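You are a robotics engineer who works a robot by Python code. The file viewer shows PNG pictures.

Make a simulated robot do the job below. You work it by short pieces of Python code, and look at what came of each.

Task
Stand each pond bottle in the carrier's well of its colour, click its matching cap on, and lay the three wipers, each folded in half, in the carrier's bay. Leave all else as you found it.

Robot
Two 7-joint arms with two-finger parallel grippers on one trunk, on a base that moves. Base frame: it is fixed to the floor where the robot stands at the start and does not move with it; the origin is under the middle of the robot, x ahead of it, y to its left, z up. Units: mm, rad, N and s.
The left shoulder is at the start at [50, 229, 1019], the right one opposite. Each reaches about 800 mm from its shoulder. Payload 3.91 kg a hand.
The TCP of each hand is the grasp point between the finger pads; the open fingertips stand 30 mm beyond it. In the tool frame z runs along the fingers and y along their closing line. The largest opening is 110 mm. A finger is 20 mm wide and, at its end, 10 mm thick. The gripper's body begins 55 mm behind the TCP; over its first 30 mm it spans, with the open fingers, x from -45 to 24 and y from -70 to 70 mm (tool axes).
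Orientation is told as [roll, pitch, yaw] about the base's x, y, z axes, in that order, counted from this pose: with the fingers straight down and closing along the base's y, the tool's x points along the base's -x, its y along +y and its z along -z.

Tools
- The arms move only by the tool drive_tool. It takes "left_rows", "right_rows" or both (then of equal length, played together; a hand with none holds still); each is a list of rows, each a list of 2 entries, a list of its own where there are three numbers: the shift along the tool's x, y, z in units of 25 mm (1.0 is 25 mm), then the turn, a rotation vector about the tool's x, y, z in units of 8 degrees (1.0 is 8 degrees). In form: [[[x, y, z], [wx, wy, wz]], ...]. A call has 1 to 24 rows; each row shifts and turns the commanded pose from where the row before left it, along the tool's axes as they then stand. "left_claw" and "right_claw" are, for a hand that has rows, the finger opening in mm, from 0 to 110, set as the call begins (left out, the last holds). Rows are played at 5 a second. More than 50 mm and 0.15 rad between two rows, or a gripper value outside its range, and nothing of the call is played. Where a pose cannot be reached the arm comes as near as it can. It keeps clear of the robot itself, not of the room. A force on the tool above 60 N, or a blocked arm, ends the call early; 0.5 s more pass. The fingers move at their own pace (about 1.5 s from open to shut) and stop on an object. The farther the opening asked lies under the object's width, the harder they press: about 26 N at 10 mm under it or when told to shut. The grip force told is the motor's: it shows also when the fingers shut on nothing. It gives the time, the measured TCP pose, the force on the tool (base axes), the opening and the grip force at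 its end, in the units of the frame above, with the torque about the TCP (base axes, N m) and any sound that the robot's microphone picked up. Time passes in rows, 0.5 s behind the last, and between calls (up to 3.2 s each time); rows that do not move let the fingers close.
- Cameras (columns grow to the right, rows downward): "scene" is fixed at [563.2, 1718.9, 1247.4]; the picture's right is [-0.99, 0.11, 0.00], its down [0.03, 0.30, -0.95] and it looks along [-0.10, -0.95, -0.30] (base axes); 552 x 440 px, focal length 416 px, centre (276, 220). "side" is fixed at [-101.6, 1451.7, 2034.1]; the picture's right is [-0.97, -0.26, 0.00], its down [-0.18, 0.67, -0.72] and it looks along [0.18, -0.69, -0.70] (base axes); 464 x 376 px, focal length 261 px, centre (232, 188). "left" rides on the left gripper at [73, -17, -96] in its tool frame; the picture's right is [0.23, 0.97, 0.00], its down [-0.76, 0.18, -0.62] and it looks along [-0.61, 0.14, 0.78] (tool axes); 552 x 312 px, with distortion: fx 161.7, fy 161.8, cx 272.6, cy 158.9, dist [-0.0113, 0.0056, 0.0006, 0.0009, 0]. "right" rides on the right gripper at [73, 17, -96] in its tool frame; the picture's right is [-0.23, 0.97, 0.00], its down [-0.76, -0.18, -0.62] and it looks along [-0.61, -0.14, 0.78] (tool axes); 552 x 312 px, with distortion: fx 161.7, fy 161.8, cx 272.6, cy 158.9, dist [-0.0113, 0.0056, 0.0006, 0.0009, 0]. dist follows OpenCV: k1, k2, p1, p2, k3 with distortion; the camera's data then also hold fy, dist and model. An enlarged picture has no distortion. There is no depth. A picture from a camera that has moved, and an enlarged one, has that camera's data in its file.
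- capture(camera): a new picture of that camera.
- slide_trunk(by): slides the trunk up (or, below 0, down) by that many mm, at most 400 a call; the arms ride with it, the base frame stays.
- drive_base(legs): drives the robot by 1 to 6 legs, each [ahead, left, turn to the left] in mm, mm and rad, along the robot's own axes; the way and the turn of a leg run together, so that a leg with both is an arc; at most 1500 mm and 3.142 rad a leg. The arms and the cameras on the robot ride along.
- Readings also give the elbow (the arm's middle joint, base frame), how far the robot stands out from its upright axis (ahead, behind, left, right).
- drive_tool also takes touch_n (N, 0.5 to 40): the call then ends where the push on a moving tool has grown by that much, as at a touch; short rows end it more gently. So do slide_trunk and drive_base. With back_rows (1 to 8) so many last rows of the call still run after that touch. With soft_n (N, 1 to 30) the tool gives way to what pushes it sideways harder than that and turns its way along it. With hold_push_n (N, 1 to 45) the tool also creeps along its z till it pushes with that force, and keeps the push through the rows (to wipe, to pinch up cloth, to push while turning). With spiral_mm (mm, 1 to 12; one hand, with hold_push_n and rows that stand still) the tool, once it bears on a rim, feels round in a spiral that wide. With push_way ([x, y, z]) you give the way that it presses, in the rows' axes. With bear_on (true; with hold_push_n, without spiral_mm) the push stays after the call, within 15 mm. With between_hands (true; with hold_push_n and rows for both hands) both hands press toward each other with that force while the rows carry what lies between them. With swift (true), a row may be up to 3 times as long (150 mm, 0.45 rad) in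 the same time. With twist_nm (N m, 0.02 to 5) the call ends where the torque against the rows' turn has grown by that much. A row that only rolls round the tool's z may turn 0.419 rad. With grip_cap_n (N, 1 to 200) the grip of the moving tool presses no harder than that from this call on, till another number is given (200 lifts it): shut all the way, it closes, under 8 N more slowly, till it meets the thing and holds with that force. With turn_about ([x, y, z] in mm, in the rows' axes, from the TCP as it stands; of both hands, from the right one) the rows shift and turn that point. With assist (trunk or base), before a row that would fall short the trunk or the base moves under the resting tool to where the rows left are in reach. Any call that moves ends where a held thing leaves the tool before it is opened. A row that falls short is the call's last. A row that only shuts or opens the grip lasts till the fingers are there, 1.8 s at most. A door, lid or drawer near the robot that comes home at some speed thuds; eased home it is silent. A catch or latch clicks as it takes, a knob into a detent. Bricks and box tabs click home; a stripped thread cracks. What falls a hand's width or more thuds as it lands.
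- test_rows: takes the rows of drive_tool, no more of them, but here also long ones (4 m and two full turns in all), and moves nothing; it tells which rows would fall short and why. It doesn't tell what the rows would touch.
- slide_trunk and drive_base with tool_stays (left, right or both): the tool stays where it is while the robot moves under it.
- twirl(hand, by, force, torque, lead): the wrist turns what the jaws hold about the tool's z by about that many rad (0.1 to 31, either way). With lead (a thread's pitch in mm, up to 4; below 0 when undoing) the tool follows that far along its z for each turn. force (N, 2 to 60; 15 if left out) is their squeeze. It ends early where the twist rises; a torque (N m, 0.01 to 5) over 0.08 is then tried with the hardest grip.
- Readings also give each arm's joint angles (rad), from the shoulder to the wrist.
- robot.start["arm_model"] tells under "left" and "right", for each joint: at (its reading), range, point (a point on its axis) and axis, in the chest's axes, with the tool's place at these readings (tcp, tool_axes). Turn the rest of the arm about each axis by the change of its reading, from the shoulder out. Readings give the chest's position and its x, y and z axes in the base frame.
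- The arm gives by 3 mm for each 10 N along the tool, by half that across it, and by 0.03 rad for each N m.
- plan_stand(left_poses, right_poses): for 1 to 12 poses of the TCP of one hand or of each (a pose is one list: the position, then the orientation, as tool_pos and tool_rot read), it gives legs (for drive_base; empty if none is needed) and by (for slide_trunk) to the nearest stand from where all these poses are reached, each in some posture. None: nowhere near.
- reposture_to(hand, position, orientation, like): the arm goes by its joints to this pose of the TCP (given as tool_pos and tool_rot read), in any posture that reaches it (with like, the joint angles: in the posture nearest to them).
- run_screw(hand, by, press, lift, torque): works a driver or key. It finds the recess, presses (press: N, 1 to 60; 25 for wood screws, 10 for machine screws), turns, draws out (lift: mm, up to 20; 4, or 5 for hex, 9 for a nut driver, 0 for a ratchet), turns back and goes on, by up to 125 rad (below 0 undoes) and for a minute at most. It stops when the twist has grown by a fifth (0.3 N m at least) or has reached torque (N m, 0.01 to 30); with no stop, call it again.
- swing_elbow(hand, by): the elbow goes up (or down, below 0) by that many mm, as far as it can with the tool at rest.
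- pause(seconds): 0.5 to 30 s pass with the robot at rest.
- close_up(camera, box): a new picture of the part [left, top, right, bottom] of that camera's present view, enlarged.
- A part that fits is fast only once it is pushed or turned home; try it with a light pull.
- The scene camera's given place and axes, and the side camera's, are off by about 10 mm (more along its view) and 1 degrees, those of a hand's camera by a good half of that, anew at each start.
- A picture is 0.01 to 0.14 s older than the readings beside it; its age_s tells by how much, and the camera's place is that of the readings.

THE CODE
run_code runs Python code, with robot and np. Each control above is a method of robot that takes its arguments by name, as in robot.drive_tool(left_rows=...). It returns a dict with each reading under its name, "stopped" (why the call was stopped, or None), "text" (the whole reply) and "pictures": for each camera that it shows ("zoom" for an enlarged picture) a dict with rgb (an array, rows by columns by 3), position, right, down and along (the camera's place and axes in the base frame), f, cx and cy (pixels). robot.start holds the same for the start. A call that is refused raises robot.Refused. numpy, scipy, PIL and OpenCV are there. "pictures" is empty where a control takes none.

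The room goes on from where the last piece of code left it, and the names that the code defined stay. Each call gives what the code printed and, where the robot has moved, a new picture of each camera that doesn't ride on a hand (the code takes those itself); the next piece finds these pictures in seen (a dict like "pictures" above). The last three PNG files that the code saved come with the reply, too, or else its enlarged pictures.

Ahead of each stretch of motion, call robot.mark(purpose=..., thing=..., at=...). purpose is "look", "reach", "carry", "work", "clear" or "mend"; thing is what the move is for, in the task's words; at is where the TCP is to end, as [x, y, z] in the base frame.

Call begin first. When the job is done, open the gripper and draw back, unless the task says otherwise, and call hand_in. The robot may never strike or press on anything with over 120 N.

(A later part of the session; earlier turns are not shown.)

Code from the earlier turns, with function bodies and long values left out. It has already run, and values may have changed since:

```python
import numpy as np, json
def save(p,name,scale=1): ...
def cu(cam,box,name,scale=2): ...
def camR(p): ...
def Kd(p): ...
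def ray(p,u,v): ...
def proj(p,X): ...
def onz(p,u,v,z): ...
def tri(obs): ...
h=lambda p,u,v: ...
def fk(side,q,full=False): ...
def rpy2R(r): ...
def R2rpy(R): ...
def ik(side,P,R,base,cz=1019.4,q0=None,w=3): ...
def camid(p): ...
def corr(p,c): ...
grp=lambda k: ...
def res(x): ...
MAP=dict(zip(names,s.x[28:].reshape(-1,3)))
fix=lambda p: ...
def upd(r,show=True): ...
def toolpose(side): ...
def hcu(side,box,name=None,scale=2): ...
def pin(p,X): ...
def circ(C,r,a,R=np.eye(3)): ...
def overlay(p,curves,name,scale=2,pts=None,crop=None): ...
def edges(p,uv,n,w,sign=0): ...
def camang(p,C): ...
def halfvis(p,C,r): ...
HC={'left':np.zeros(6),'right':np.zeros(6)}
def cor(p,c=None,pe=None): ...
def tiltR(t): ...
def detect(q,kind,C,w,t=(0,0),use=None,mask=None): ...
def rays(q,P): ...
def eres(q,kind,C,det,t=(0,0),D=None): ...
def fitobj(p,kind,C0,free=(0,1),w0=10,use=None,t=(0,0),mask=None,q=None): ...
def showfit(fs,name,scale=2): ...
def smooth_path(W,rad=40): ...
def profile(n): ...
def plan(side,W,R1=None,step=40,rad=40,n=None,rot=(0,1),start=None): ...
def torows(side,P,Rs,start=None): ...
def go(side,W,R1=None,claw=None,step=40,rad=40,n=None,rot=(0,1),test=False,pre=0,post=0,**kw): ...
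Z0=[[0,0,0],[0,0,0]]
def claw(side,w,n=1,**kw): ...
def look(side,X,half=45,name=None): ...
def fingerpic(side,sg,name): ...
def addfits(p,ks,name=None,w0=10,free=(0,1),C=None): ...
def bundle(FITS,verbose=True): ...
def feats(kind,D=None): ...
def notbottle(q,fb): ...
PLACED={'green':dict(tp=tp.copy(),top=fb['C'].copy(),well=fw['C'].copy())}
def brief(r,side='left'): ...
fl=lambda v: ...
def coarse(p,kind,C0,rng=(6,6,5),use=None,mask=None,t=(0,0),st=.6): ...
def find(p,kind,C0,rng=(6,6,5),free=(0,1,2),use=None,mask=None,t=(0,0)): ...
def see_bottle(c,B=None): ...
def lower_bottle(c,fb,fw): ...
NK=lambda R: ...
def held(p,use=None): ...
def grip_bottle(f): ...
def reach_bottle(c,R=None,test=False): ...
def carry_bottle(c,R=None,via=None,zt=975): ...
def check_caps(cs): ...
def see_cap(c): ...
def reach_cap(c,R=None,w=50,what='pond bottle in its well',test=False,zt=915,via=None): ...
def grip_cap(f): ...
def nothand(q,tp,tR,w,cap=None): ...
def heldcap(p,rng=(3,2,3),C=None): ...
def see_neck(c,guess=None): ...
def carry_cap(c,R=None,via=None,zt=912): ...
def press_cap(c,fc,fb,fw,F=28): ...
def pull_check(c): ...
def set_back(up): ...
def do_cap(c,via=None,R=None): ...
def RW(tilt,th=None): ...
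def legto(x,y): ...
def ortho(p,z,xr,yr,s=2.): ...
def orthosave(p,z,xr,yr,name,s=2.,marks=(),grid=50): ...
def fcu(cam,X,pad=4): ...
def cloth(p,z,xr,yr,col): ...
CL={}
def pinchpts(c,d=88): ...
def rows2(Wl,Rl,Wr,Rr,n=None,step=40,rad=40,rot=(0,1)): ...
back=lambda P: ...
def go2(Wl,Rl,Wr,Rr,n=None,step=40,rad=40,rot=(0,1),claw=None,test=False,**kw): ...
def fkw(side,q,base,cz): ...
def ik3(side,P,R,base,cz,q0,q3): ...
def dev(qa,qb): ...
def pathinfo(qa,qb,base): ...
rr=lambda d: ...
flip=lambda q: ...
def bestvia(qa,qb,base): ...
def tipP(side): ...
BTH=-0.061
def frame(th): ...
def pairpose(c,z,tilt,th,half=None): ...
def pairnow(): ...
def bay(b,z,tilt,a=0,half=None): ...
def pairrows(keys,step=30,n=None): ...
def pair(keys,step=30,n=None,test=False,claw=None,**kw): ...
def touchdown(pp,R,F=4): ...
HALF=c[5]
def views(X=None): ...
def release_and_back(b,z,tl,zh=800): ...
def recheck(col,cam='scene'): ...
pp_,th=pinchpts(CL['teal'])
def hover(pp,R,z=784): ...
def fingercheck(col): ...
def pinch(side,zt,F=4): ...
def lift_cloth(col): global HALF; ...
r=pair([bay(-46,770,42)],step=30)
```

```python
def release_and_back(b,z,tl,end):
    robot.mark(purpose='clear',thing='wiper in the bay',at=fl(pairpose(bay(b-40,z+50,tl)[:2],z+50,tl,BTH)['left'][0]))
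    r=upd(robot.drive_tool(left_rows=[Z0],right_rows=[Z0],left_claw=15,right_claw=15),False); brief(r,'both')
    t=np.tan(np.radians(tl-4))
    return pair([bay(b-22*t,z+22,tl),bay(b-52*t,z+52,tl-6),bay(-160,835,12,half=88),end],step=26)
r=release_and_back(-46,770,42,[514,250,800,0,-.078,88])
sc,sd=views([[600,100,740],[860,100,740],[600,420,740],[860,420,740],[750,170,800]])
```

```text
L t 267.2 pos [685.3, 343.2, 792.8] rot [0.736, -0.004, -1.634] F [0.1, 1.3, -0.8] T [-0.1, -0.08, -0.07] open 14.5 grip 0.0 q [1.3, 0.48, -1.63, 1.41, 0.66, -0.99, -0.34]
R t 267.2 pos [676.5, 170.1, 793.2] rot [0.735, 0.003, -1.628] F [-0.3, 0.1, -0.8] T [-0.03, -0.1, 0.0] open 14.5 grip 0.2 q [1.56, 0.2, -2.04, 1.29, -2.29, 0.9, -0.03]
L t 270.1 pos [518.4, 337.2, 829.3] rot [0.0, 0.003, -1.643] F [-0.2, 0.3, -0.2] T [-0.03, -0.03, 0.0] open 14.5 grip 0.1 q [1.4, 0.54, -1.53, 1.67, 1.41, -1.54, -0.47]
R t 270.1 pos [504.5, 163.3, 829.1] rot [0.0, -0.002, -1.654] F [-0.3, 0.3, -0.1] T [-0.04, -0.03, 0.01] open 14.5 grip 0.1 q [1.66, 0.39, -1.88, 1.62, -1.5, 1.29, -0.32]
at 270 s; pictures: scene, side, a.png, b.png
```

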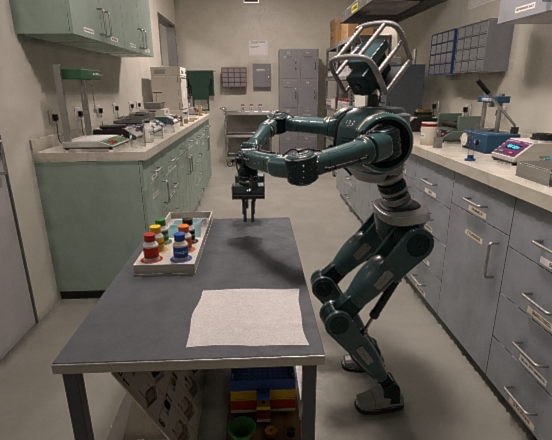

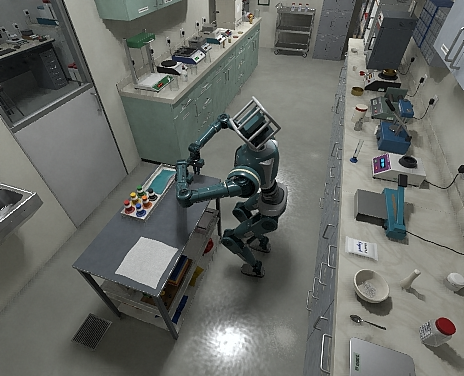

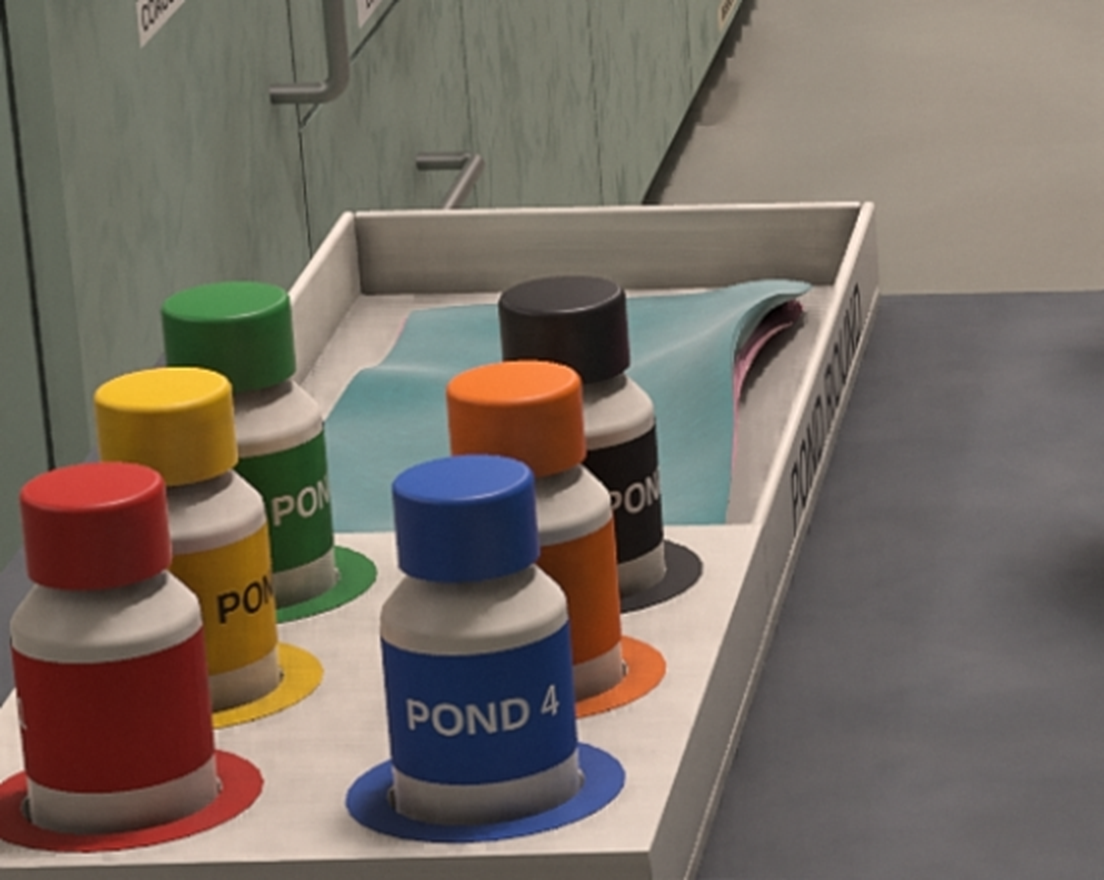

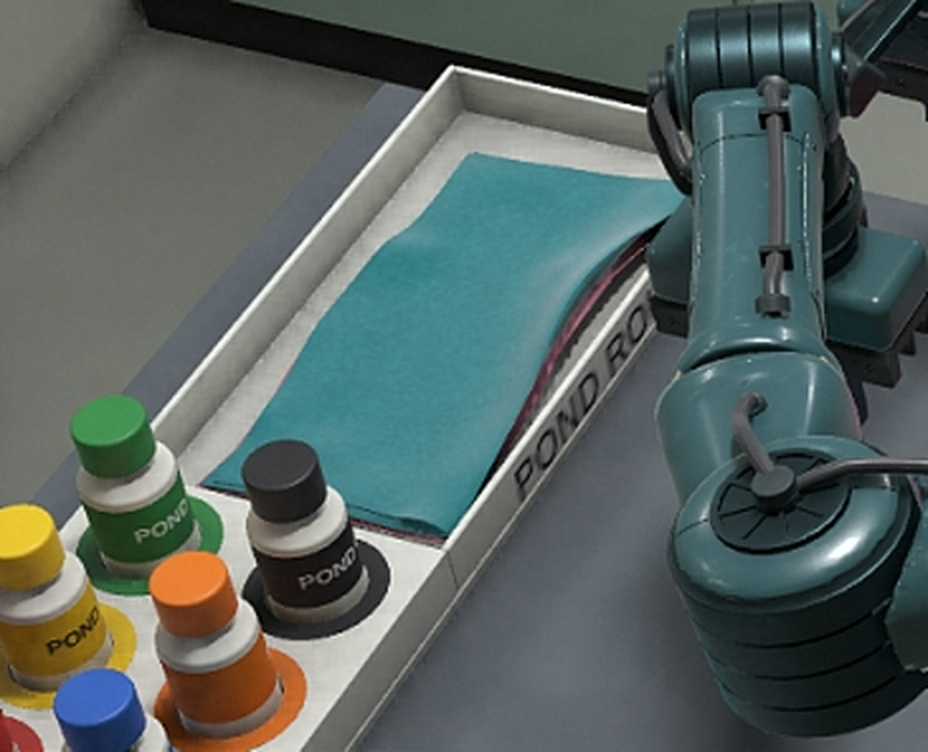

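```python
recheck('white','side')
pp_,th=pinchpts(CL['white'])
robot.mark(purpose='reach',thing='white wiper',at=fl([*pp_['left'],770]))
r=upd(robot.drive_base(legs=[legto(77,855)]),False); brief(r,'both'); print(r['robot x, y, heading'])
R_=RW(0,th); r=hover(pp_,R_); fingercheck('white')
```

```text
white corners moved by [[0.5, 0.5], [0.5, -0.5], [0.0, 0.0], [0.0, 0.5]]
L t 275.6 pos [547.7, 932.4, 829.6] rot [0.0, 0.002, -1.644] F [-0.2, 0.3, 0.0] T [-0.03, -0.03, -0.01] open 14.5 grip 0.0 q [1.4, 0.54, -1.53, 1.67, 1.42, -1.54, -0.47]
R t 275.6 pos [533.7, 758.4, 829.4] rot [0.002, -0.002, -1.656] F [-0.2, 0.1, -0.3] T [0.0, -0.02, -0.01] open 14.5 grip 0.0 q [1.66, 0.39, -1.88, 1.62, -1.5, 1.29, -0.32]
[76.6, 849.4, -0.047]
L t 276.9 pos [552.9, 939.6, 784.1] rot [0.0, 0.002, -1.644] F [-0.1, 0.1, 0.0] T [-0.01, -0.02, 0.0] open 39.6 grip 0.1 q [1.32, 0.54, -1.56, 1.62, 1.35, -1.46, -0.51]
R t 276.9 pos [537.7, 764.4, 784.1] rot [0.0, 0.0, -1.649] F [0.0, 0.3, 0.2] T [-0.06, 0.0, 0.0] open 39.6 grip 0.1 q [1.58, 0.34, -1.92, 1.56, -1.56, 1.23, -0.33]
at 277 s; pictures: scene, side, a.png
```

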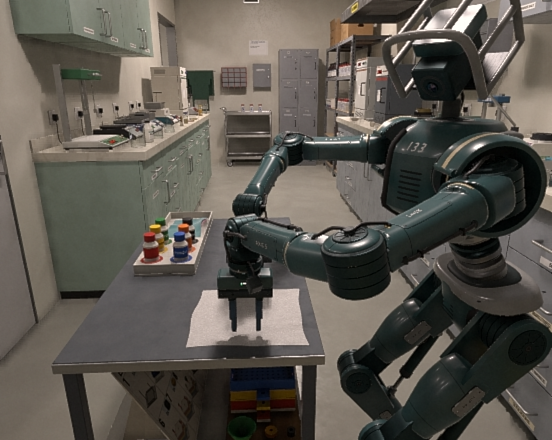

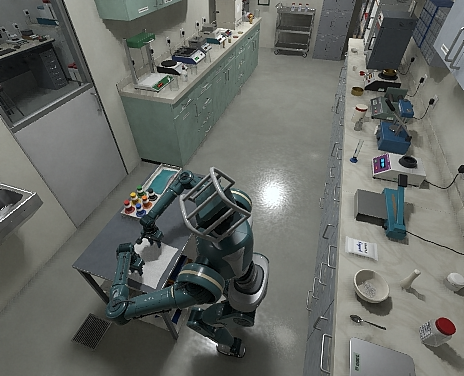

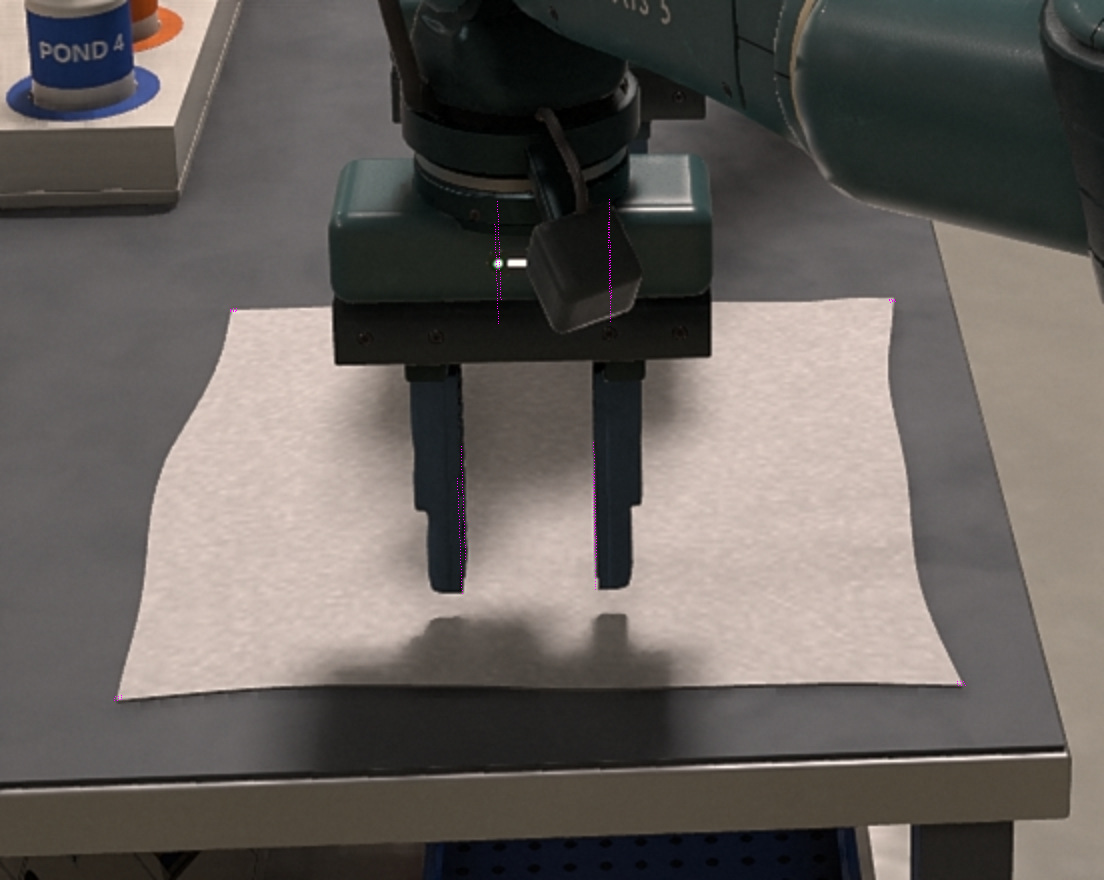

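```python
robot.mark(purpose='work',thing='white wiper',at=fl([*pp_['right'],770]))
ok=pinch('right',771.5); print(ok)
if ok:
    robot.mark(purpose='work',thing='white wiper',at=fl([*pp_['left'],770]))
    pp_['left']=pp_['left']+[-.5,-1]
    ok=pinch('left',770); print(ok)
fingercheck('white'); HL=hcu('left',[80,20,470,240],'b.png'); HR=hcu('right',[80,0,470,220],'c.png')
```

```text
R t 277.8 pos [537.7, 765.8, 771.3] rot [0.0, -0.002, -1.647] F [0.3, -0.1, -0.2] T [0.02, 0.04, 0.01] open 39.6 grip 0.3 q [1.55, 0.33, -1.93, 1.54, -1.58, 1.21, -0.33]
R t 279.0 pos [538.0, 765.1, 770.6] rot [-0.002, -0.002, -1.649] F [-0.5, -0.4, 4.4] T [-0.02, 0.11, 0.01] open 39.6 grip 0.1 q [1.55, 0.33, -1.93, 1.53, -1.58, 1.21, -0.34]
R t 284.2 pos [537.5, 765.4, 770.5] rot [-0.003, 0.002, -1.648] F [-0.9, 1.1, 3.6] T [0.01, 0.09, -0.02] open 2.4 grip 9.9 q [1.55, 0.33, -1.92, 1.53, -1.57, 1.21, -0.34]
True
L t 285.1 pos [551.6, 940.0, 770.0] rot [0.0, 0.002, -1.644] F [0.1, 0.0, -0.2] T [0.01, 0.0, 0.0] open 39.6 grip 0.0 q [1.29, 0.54, -1.57, 1.6, 1.32, -1.44, -0.51]
L t 286.3 pos [551.6, 939.9, 768.6] rot [-0.002, 0.002, -1.644] F [-0.3, 0.8, 4.2] T [-0.01, 0.1, -0.02] open 39.6 grip 0.6 q [1.29, 0.54, -1.57, 1.6, 1.32, -1.44, -0.52]
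L t 291.5 pos [551.9, 939.0, 768.6] rot [0.002, 0.0, -1.651] F [-0.3, 0.5, 3.6] T [0.0, 0.0, 0.0] open 2.6 grip 6.0 q [1.29, 0.54, -1.57, 1.6, 1.32, -1.44, -0.52]
True
at 292 s; pictures: scene, side, a.png, b.png, c.png
```

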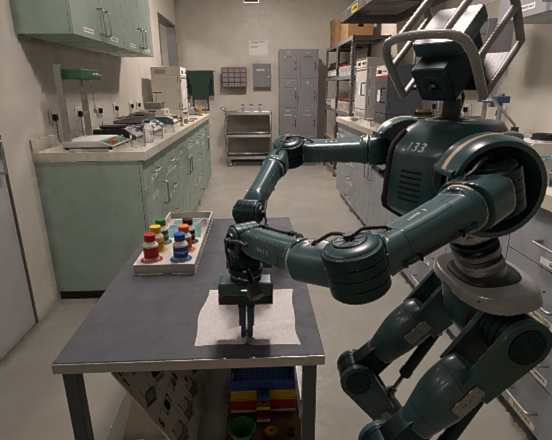

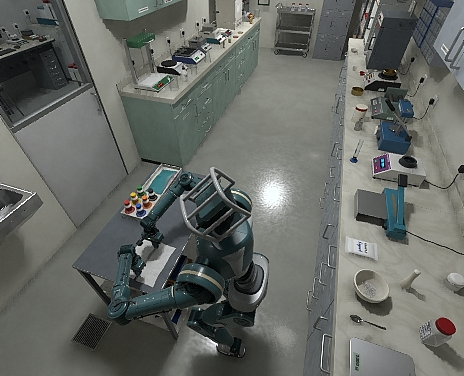

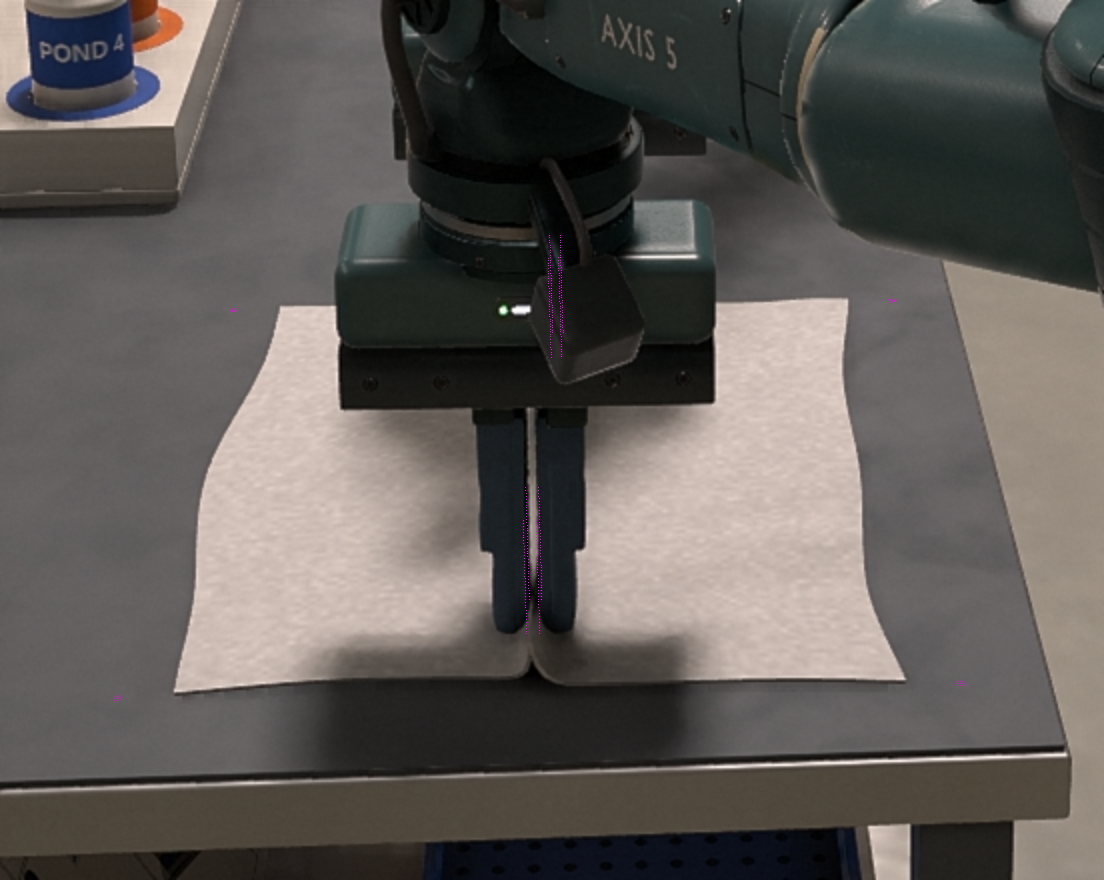

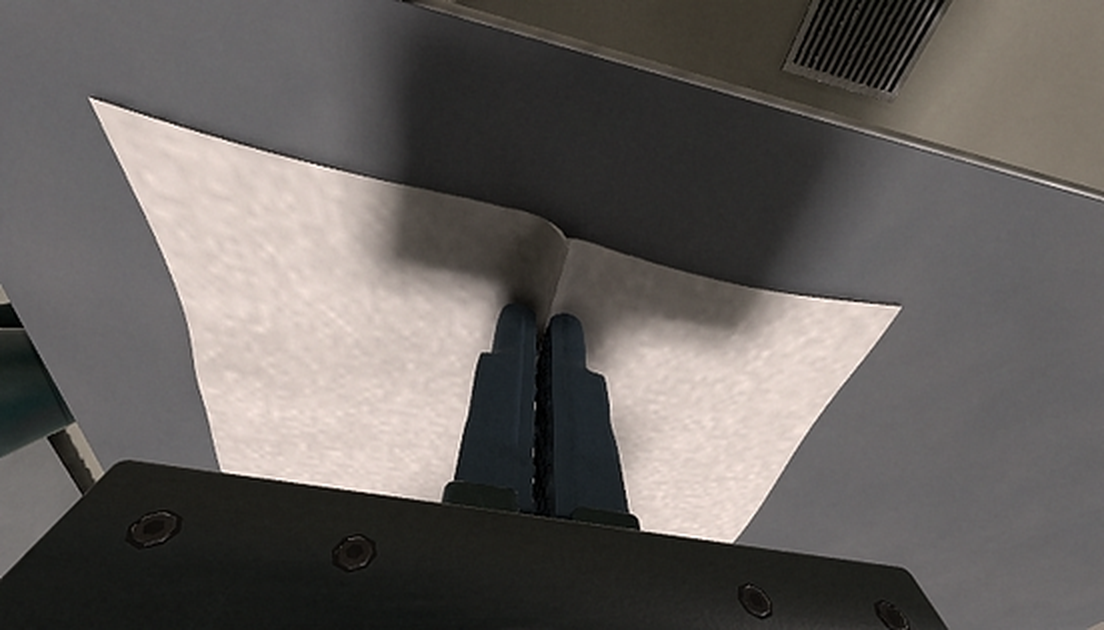

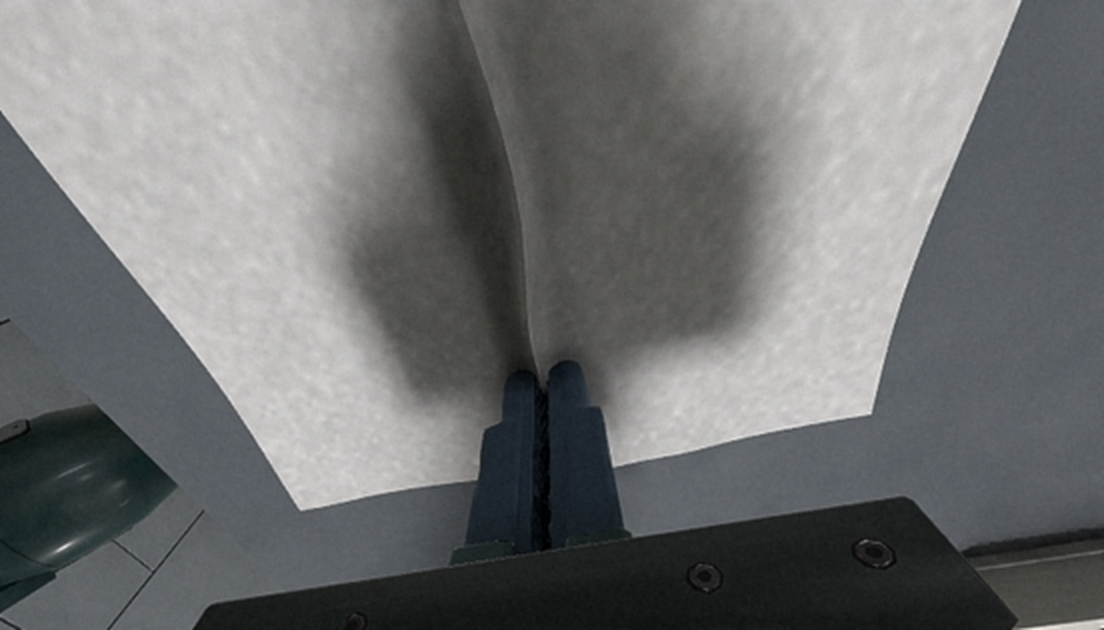

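```python
if lift_cloth('white'):
    robot.mark(purpose='carry',thing='white wiper',at=fl(pairpose(bay(-45,774,42)[:2],774,42,BTH)['left'][0]))
    r=upd(robot.drive_base(legs=[legto(40,259)]),False); brief(r,'both'); print(r['robot x, y, heading'])
    pair([bay(-60,912,25),bay(80,908,48),bay(95,885,53)],step=28,test=True)
sc,sd=views(); HL=hcu('left',[60,0,490,240],'c.png')
```

```text
[546.687, 852.231, 739.6, 0.115, -0.089, 87.112]
L t 293.9 pos [563.7, 939.9, 928.0] rot [0.066, -0.002, -1.646] F [-0.1, 0.3, -0.3] T [-0.04, -0.02, -0.01] open 2.4 grip 6.4 q [1.54, 0.56, -1.41, 1.68, 1.5, -1.68, -0.49]
R t 293.9 pos [551.3, 765.6, 927.6] rot [0.07, 0.002, -1.649] F [-0.3, -0.2, -0.5] T [0.04, -0.04, -0.01] open 2.4 grip 9.7 q [1.8, 0.38, -1.76, 1.6, -1.42, 1.44, -0.34]
L t 299.5 pos [526.6, 353.0, 927.5] rot [0.066, -0.002, -1.639] F [-0.1, 0.1, -0.3] T [-0.02, -0.02, -0.01] open 2.4 grip 6.3 q [1.54, 0.56, -1.41, 1.68, 1.5, -1.68, -0.49]
R t 299.5 pos [515.3, 178.8, 927.3] rot [0.07, 0.001, -1.644] F [-0.2, 0.0, -0.5] T [0.02, -0.01, 0.0] open 2.4 grip 9.7 q [1.8, 0.38, -1.76, 1.6, -1.42, 1.44, -0.34]
[38.0, 255.0, -0.04]
15 every row is in reach
at 300 s; pictures: scene, side, a.png, b.png, c.png
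```

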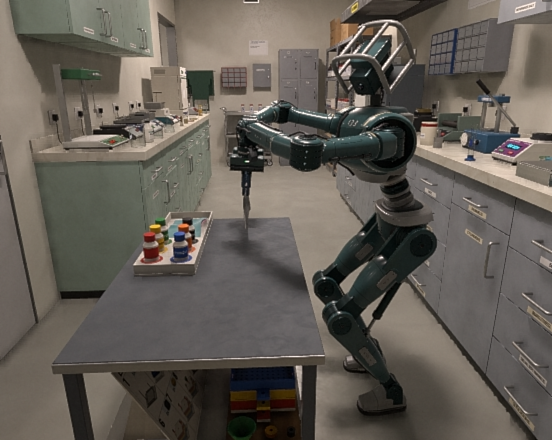

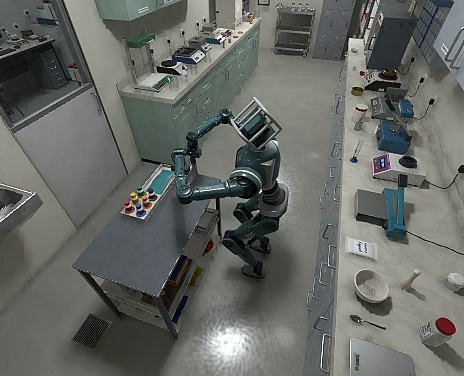

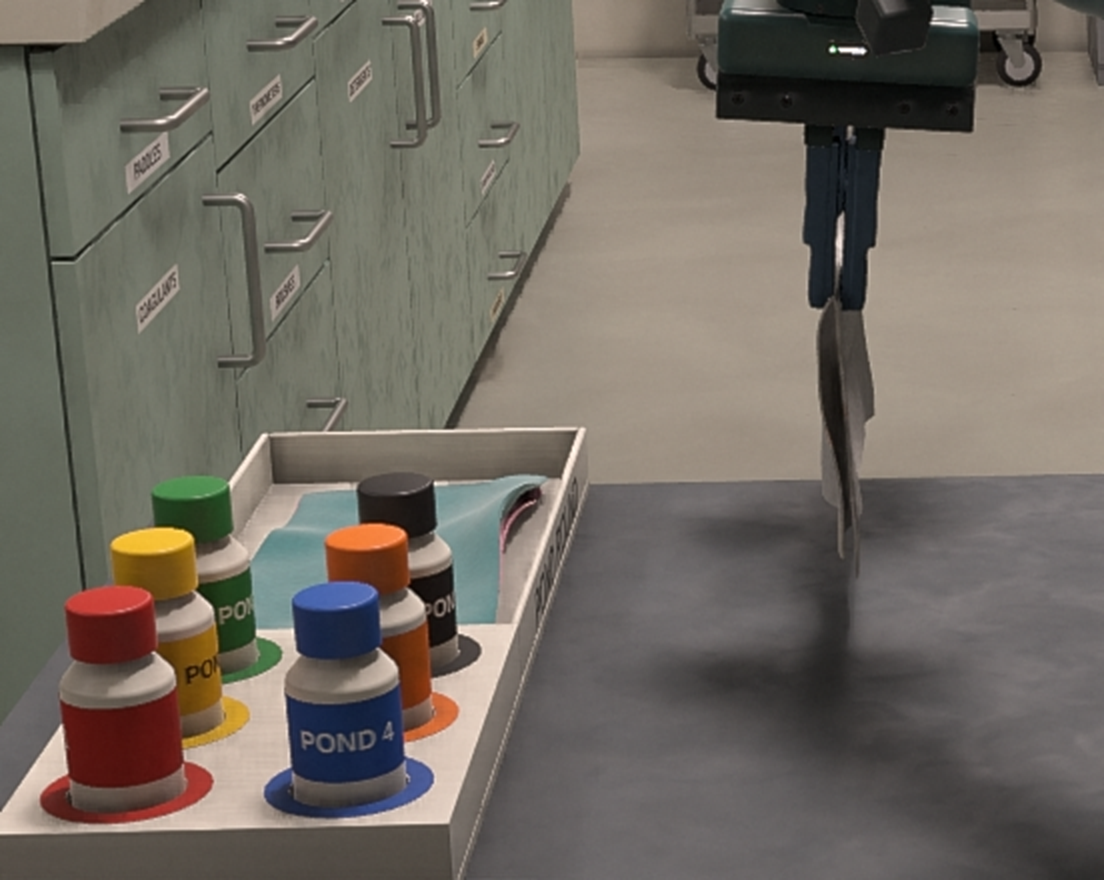

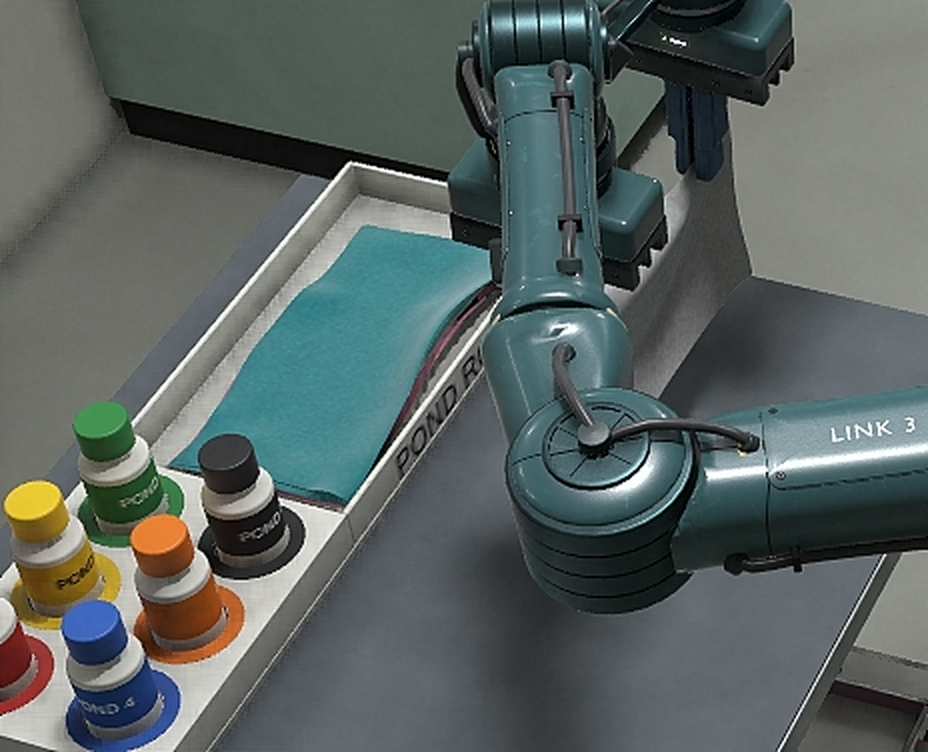

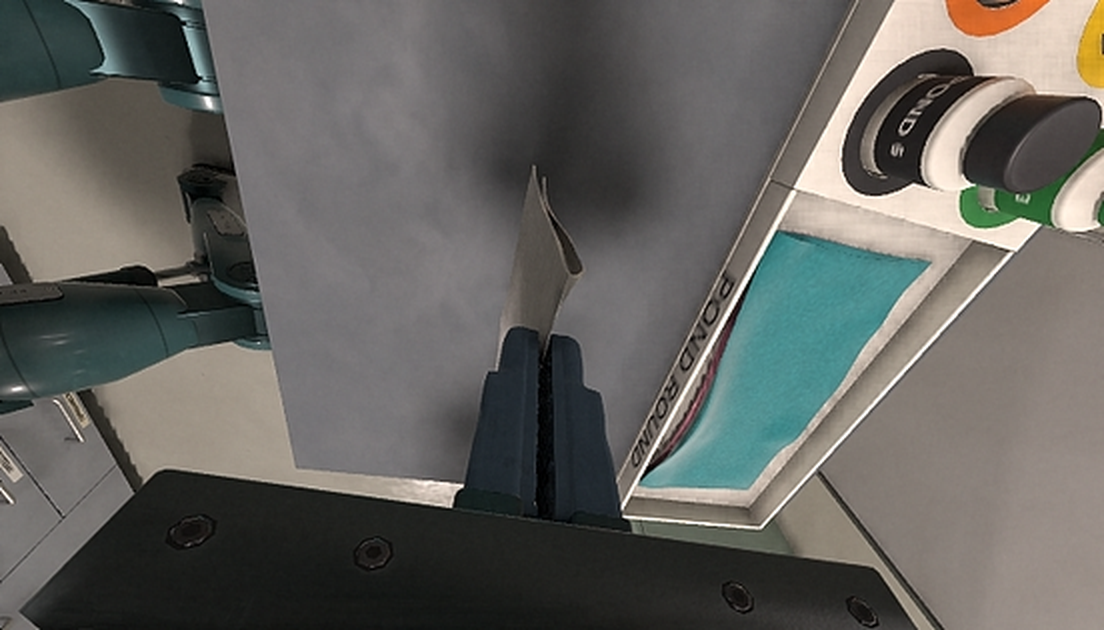

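```python
r=pair([bay(-60,912,25),bay(80,908,48),bay(95,885,53)],step=28)
if min(r['left_opening'],r['right_opening'])>1.5 and not r['stopped']:
    r=pair([bay(78,858,50),bay(35,819,46),bay(-10,789,43),bay(-45,774,42)],step=14)
sc,sd=views([[600,100,740],[860,100,740],[600,420,740],[860,420,740],[750,170,850]]); HL=hcu('left',[160,40,450,200],'b.png'); HR=hcu('right',[60,0,552,240],'c.png')
```

```text
L t 304.1 pos [822.2, 335.5, 903.8] rot [0.923, 0.0, -1.635] F [0.1, -0.2, -1.1] T [-0.11, -0.1, -0.11] open 2.6 grip 6.1 q [1.43, 0.11, -1.47, 0.62, 0.83, -0.73, -0.8]
R t 304.1 pos [813.3, 162.2, 903.3] rot [0.925, 0.0, -1.627] F [0.8, 1.5, -1.4] T [0.02, -0.08, 0.02] open 2.4 grip 9.9 q [1.52, -0.09, -1.89, 0.41, -1.98, 0.66, -0.68]
L t 307.8 pos [687.7, 342.9, 795.0] rot [0.733, 0.002, -1.627] F [0.1, 0.6, -1.0] T [-0.09, -0.1, -0.05] open 2.4 grip 6.8 q [1.3, 0.43, -1.61, 1.34, 0.67, -1.0, -0.37]
R t 307.8 pos [677.0, 169.5, 795.7] rot [0.735, 0.0, -1.634] F [0.0, 0.5, -0.8] T [-0.02, -0.09, -0.01] open 2.4 grip 9.9 q [1.56, 0.21, -2.05, 1.26, -2.27, 0.88, -0.05]
at 308 s; pictures: scene, side, a.png, b.png, c.png
```

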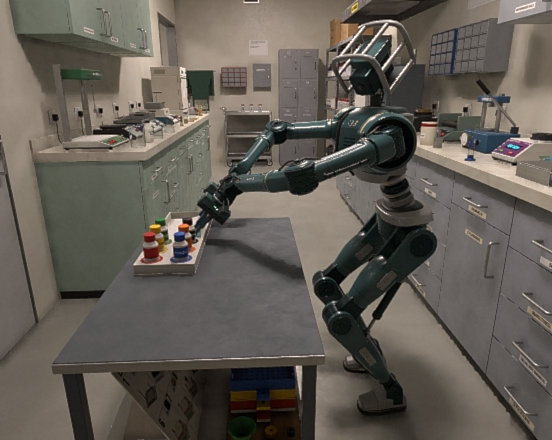

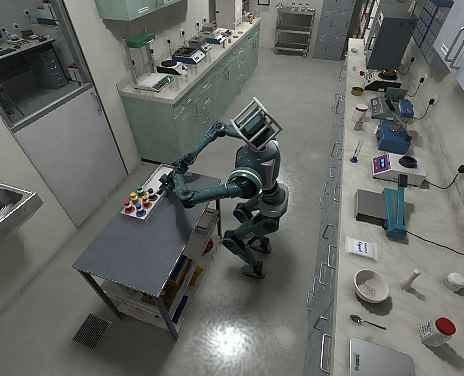

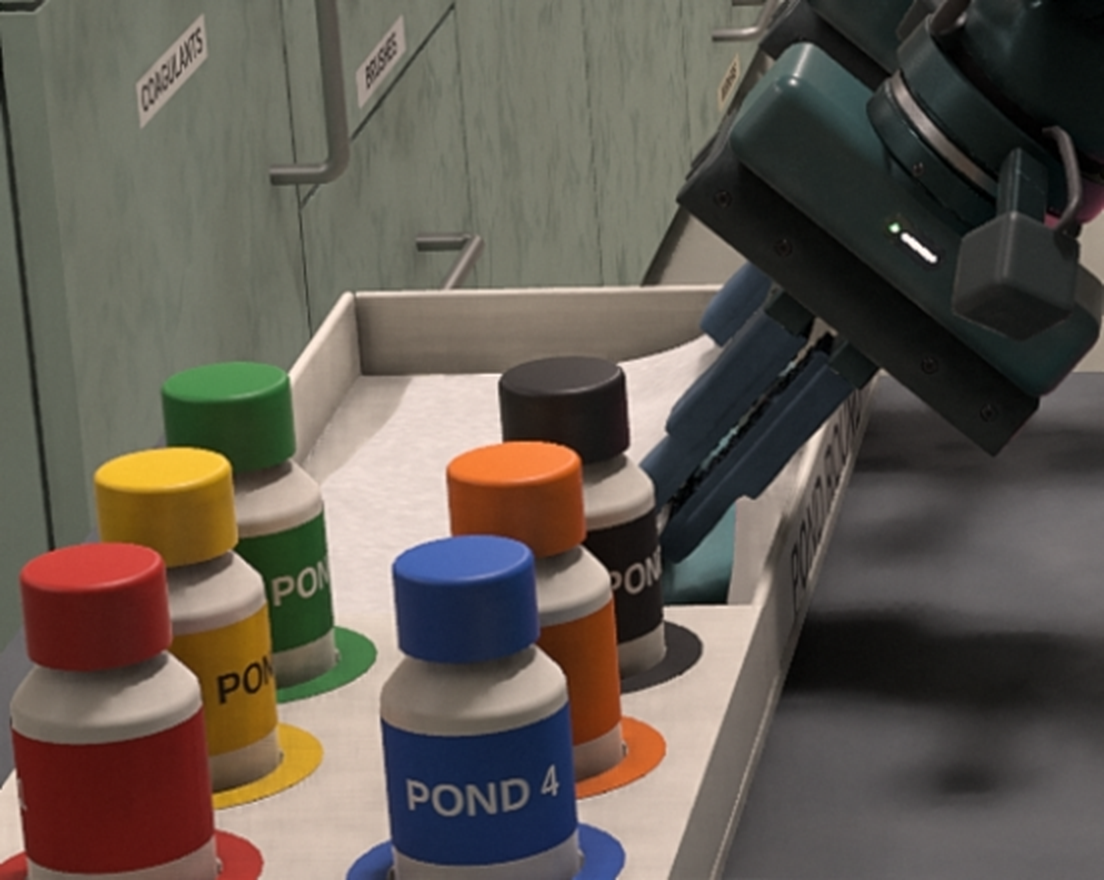

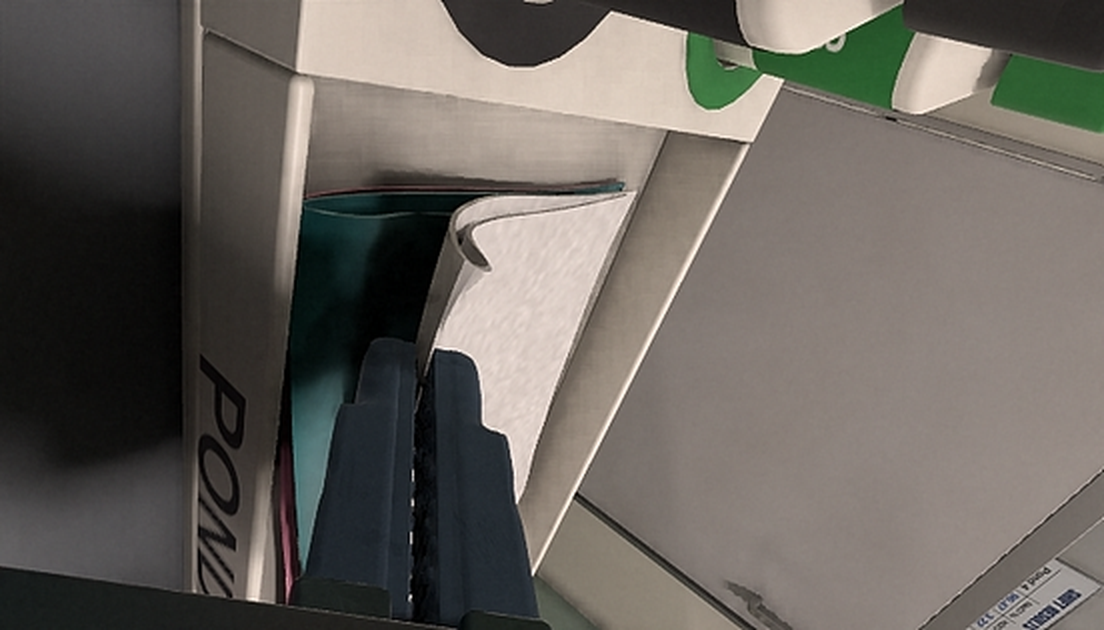

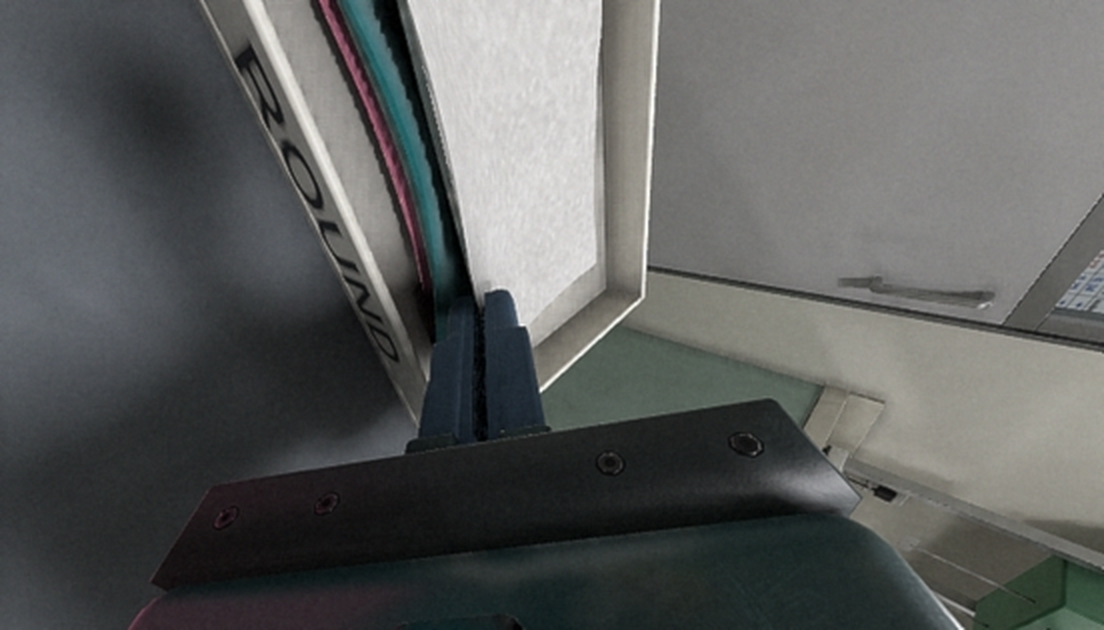

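```python
b,z,tl=-45,774,42
robot.mark(purpose='clear',thing='white wiper',at=fl(pairpose(bay(-130,865,22)[:2],865,22,BTH)['left'][0]))
r=upd(robot.drive_tool(left_rows=[Z0],right_rows=[Z0],left_claw=15,right_claw=15),False); brief(r,'both')
t=np.tan(np.radians(tl-4))
r=pair([bay(b-22*t,z+22,tl),bay(b-52*t,z+52,tl-6),bay(-130,865,22,half=88)],step=24)
sc,sd=views([[600,100,740],[860,100,740],[600,420,740],[860,420,740],[750,170,800]]); HL=hcu('left',[230,20,552,240],'b.png'); HR=hcu('right',[230,0,552,220],'c.png')
```

```text
L t 308.3 pos [687.6, 343.0, 795.2] rot [0.733, 0.002, -1.627] F [0.1, 1.1, -0.9] T [-0.08, -0.1, -0.05] open 14.5 grip 0.1 q [1.3, 0.43, -1.61, 1.34, 0.67, -1.0, -0.37]
R t 308.3 pos [677.0, 169.5, 795.7] rot [0.735, 0.0, -1.634] F [-0.1, 0.2, -1.1] T [-0.03, -0.1, -0.03] open 14.5 grip 0.1 q [1.56, 0.21, -2.05, 1.26, -2.27, 0.88, -0.05]
L t 310.4 pos [610.1, 349.3, 892.6] rot [0.386, -0.005, -1.632] F [0.0, 0.7, -0.7] T [-0.06, -0.05, -0.01] open 14.5 grip 0.1 q [1.49, 0.53, -1.49, 1.57, 1.17, -1.4, -0.53]
R t 310.4 pos [601.0, 174.2, 894.2] rot [0.381, 0.0, -1.63] F [0.0, -0.2, -0.4] T [0.01, -0.02, 0.01] open 14.5 grip 0.1 q [1.77, 0.32, -1.88, 1.48, -1.72, 1.19, -0.34]
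at 310 s; pictures: scene, side, a.png, b.png, c.png
```

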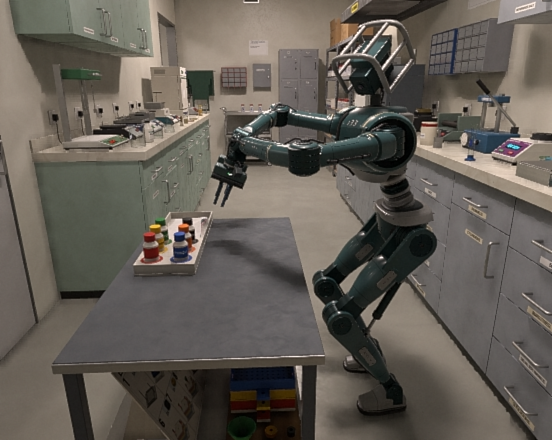

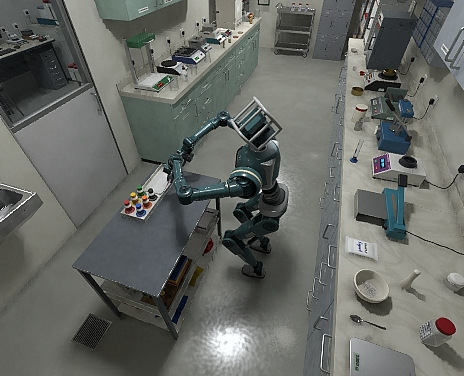

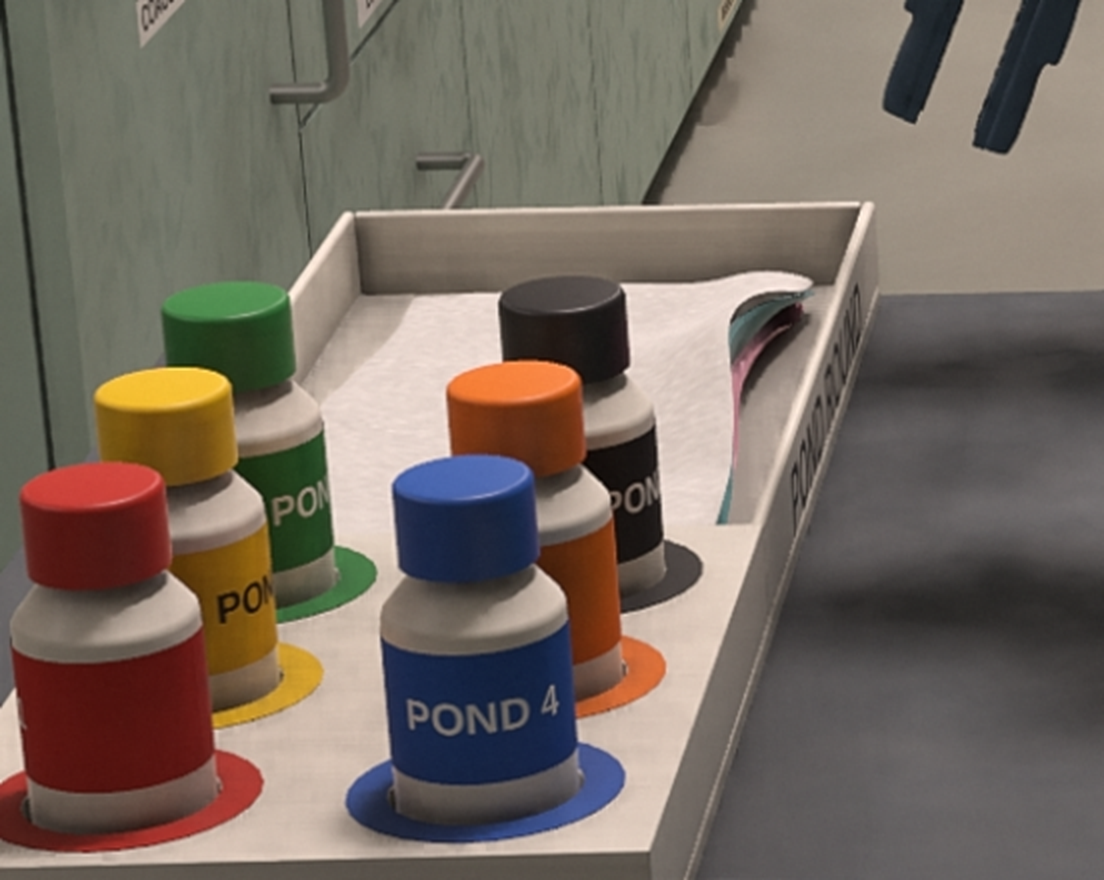

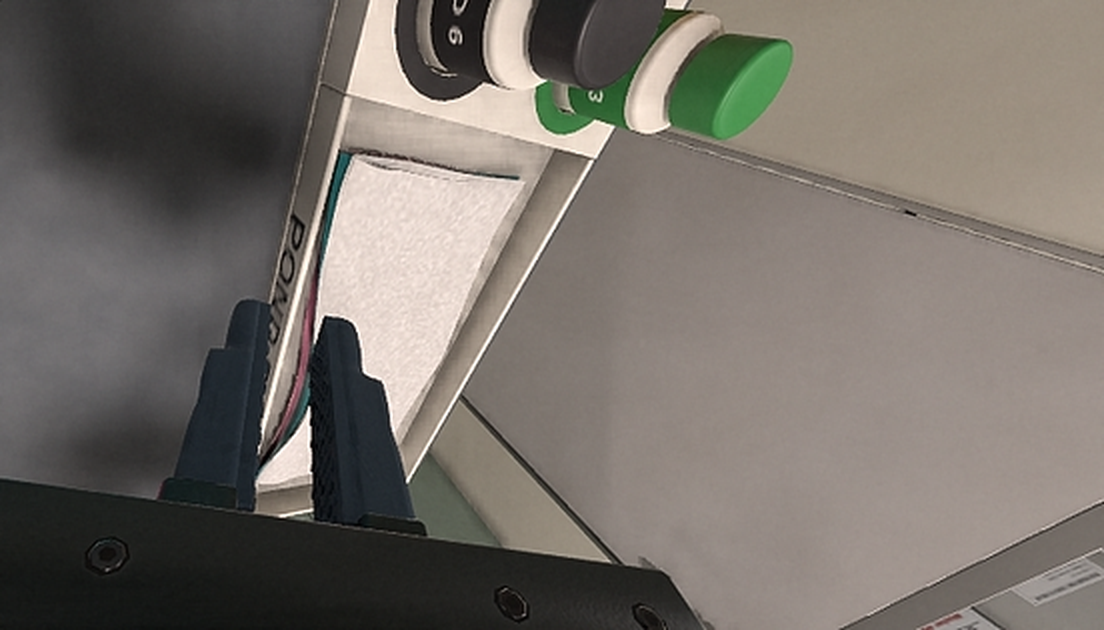

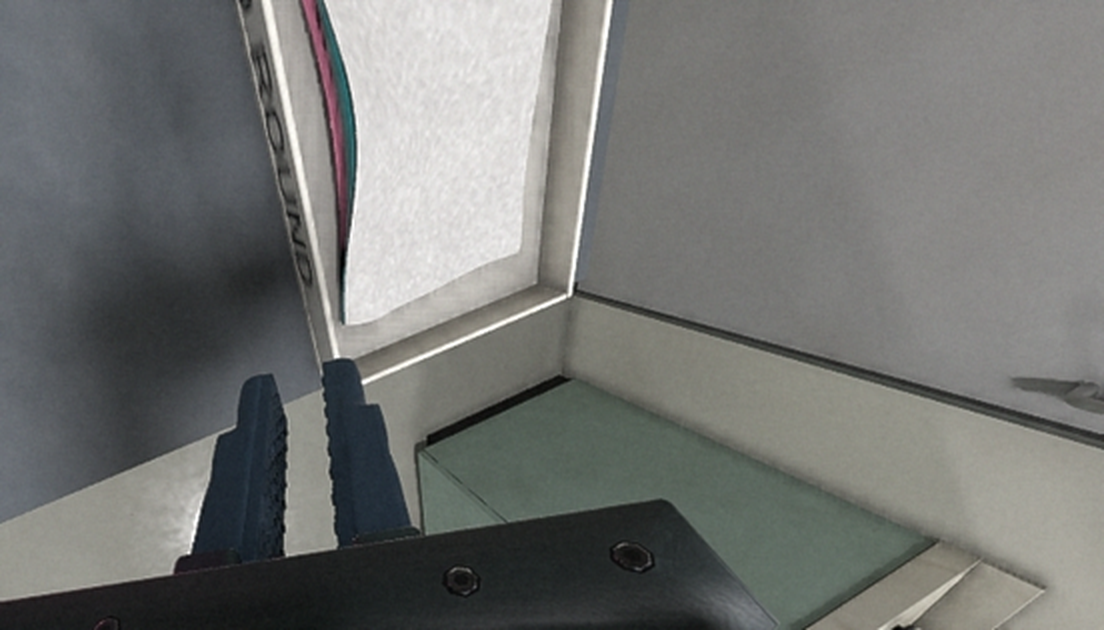

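```python
# white fold edge: scene ray against the right hand camera's trace of the same edge
edgeR=np.array([(325,0),(340,50),(350,100),(355,150),(356,200),(350,260),(345,322)])/2
eR=np.array([np.interp(np.linspace(0,6,200),np.arange(7),edgeR[:,i]) for i in(0,1)]).T
HC['right']=np.r_[robot.start['pictures']['scene']['position']*0,0,0,0]
for uv in ((729,335),(733,315),(750,298),(790,290),(808,288)):
    best=min((tri([(cor(sc),uv[0]/2,uv[1]/2),(cor(HR),*e)]) for e in eR),key=lambda t:t[1][0]); print(uv,best)
pc=fcu('scene',[[680,420,770],[850,600,740],[680,620,740],[800,420,860]]); fs=[]
for c in PLACED:
    g=find(pc,'C',np.r_[MAP['W_'+c][:2],851],rng=(3,0,4),free=(0,2)); fs.append(g); print(c,g['C']-np.r_[MAP['W_'+c][:2],0],round(g['rms'],2))
showfit(fs,'a.png')
for k in('W_blue','W_red'):
    g=find(pc,'W',MAP[k],rng=(3,3,0),free=(0,1)); print(k,g['C']-MAP[k])
hz=hcu('left',[300,50,400,130],'b.png'); hz2=hcu('right',[300,0,430,130],'c.png')
```

```text
(729, 335) (array([693.9, 233.6, 771.7]), [1.1, 1.1])
(733, 315) (array([691.6, 234.9, 778. ]), [1.8, 1.8])
(750, 298) (array([687.5, 233.9, 783.3]), [0.5, 0.5])
(790, 290) (array([680.5, 172.2, 766.5]), [0.0, 0.0])
(808, 288) (array([676.4, 150.5, 760.2]), [0.0, 0.0])
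green [  1.5   0.  846.2] 0.19
black [ -1.4   0.  851.7] 0.14
yellow [ -0.8   0.  852. ] 0.15
orange [ -0.7   0.  851.7] 0.14
blue [ -0.5   0.  851.6] 0.16
red [ -0.7   0.  851.9] 0.17
W_blue [-0.1  0.2  0. ]
W_red [-0.1  0.1  0. ]
at 310 s; pictures: a.png, b.png, c.png
```

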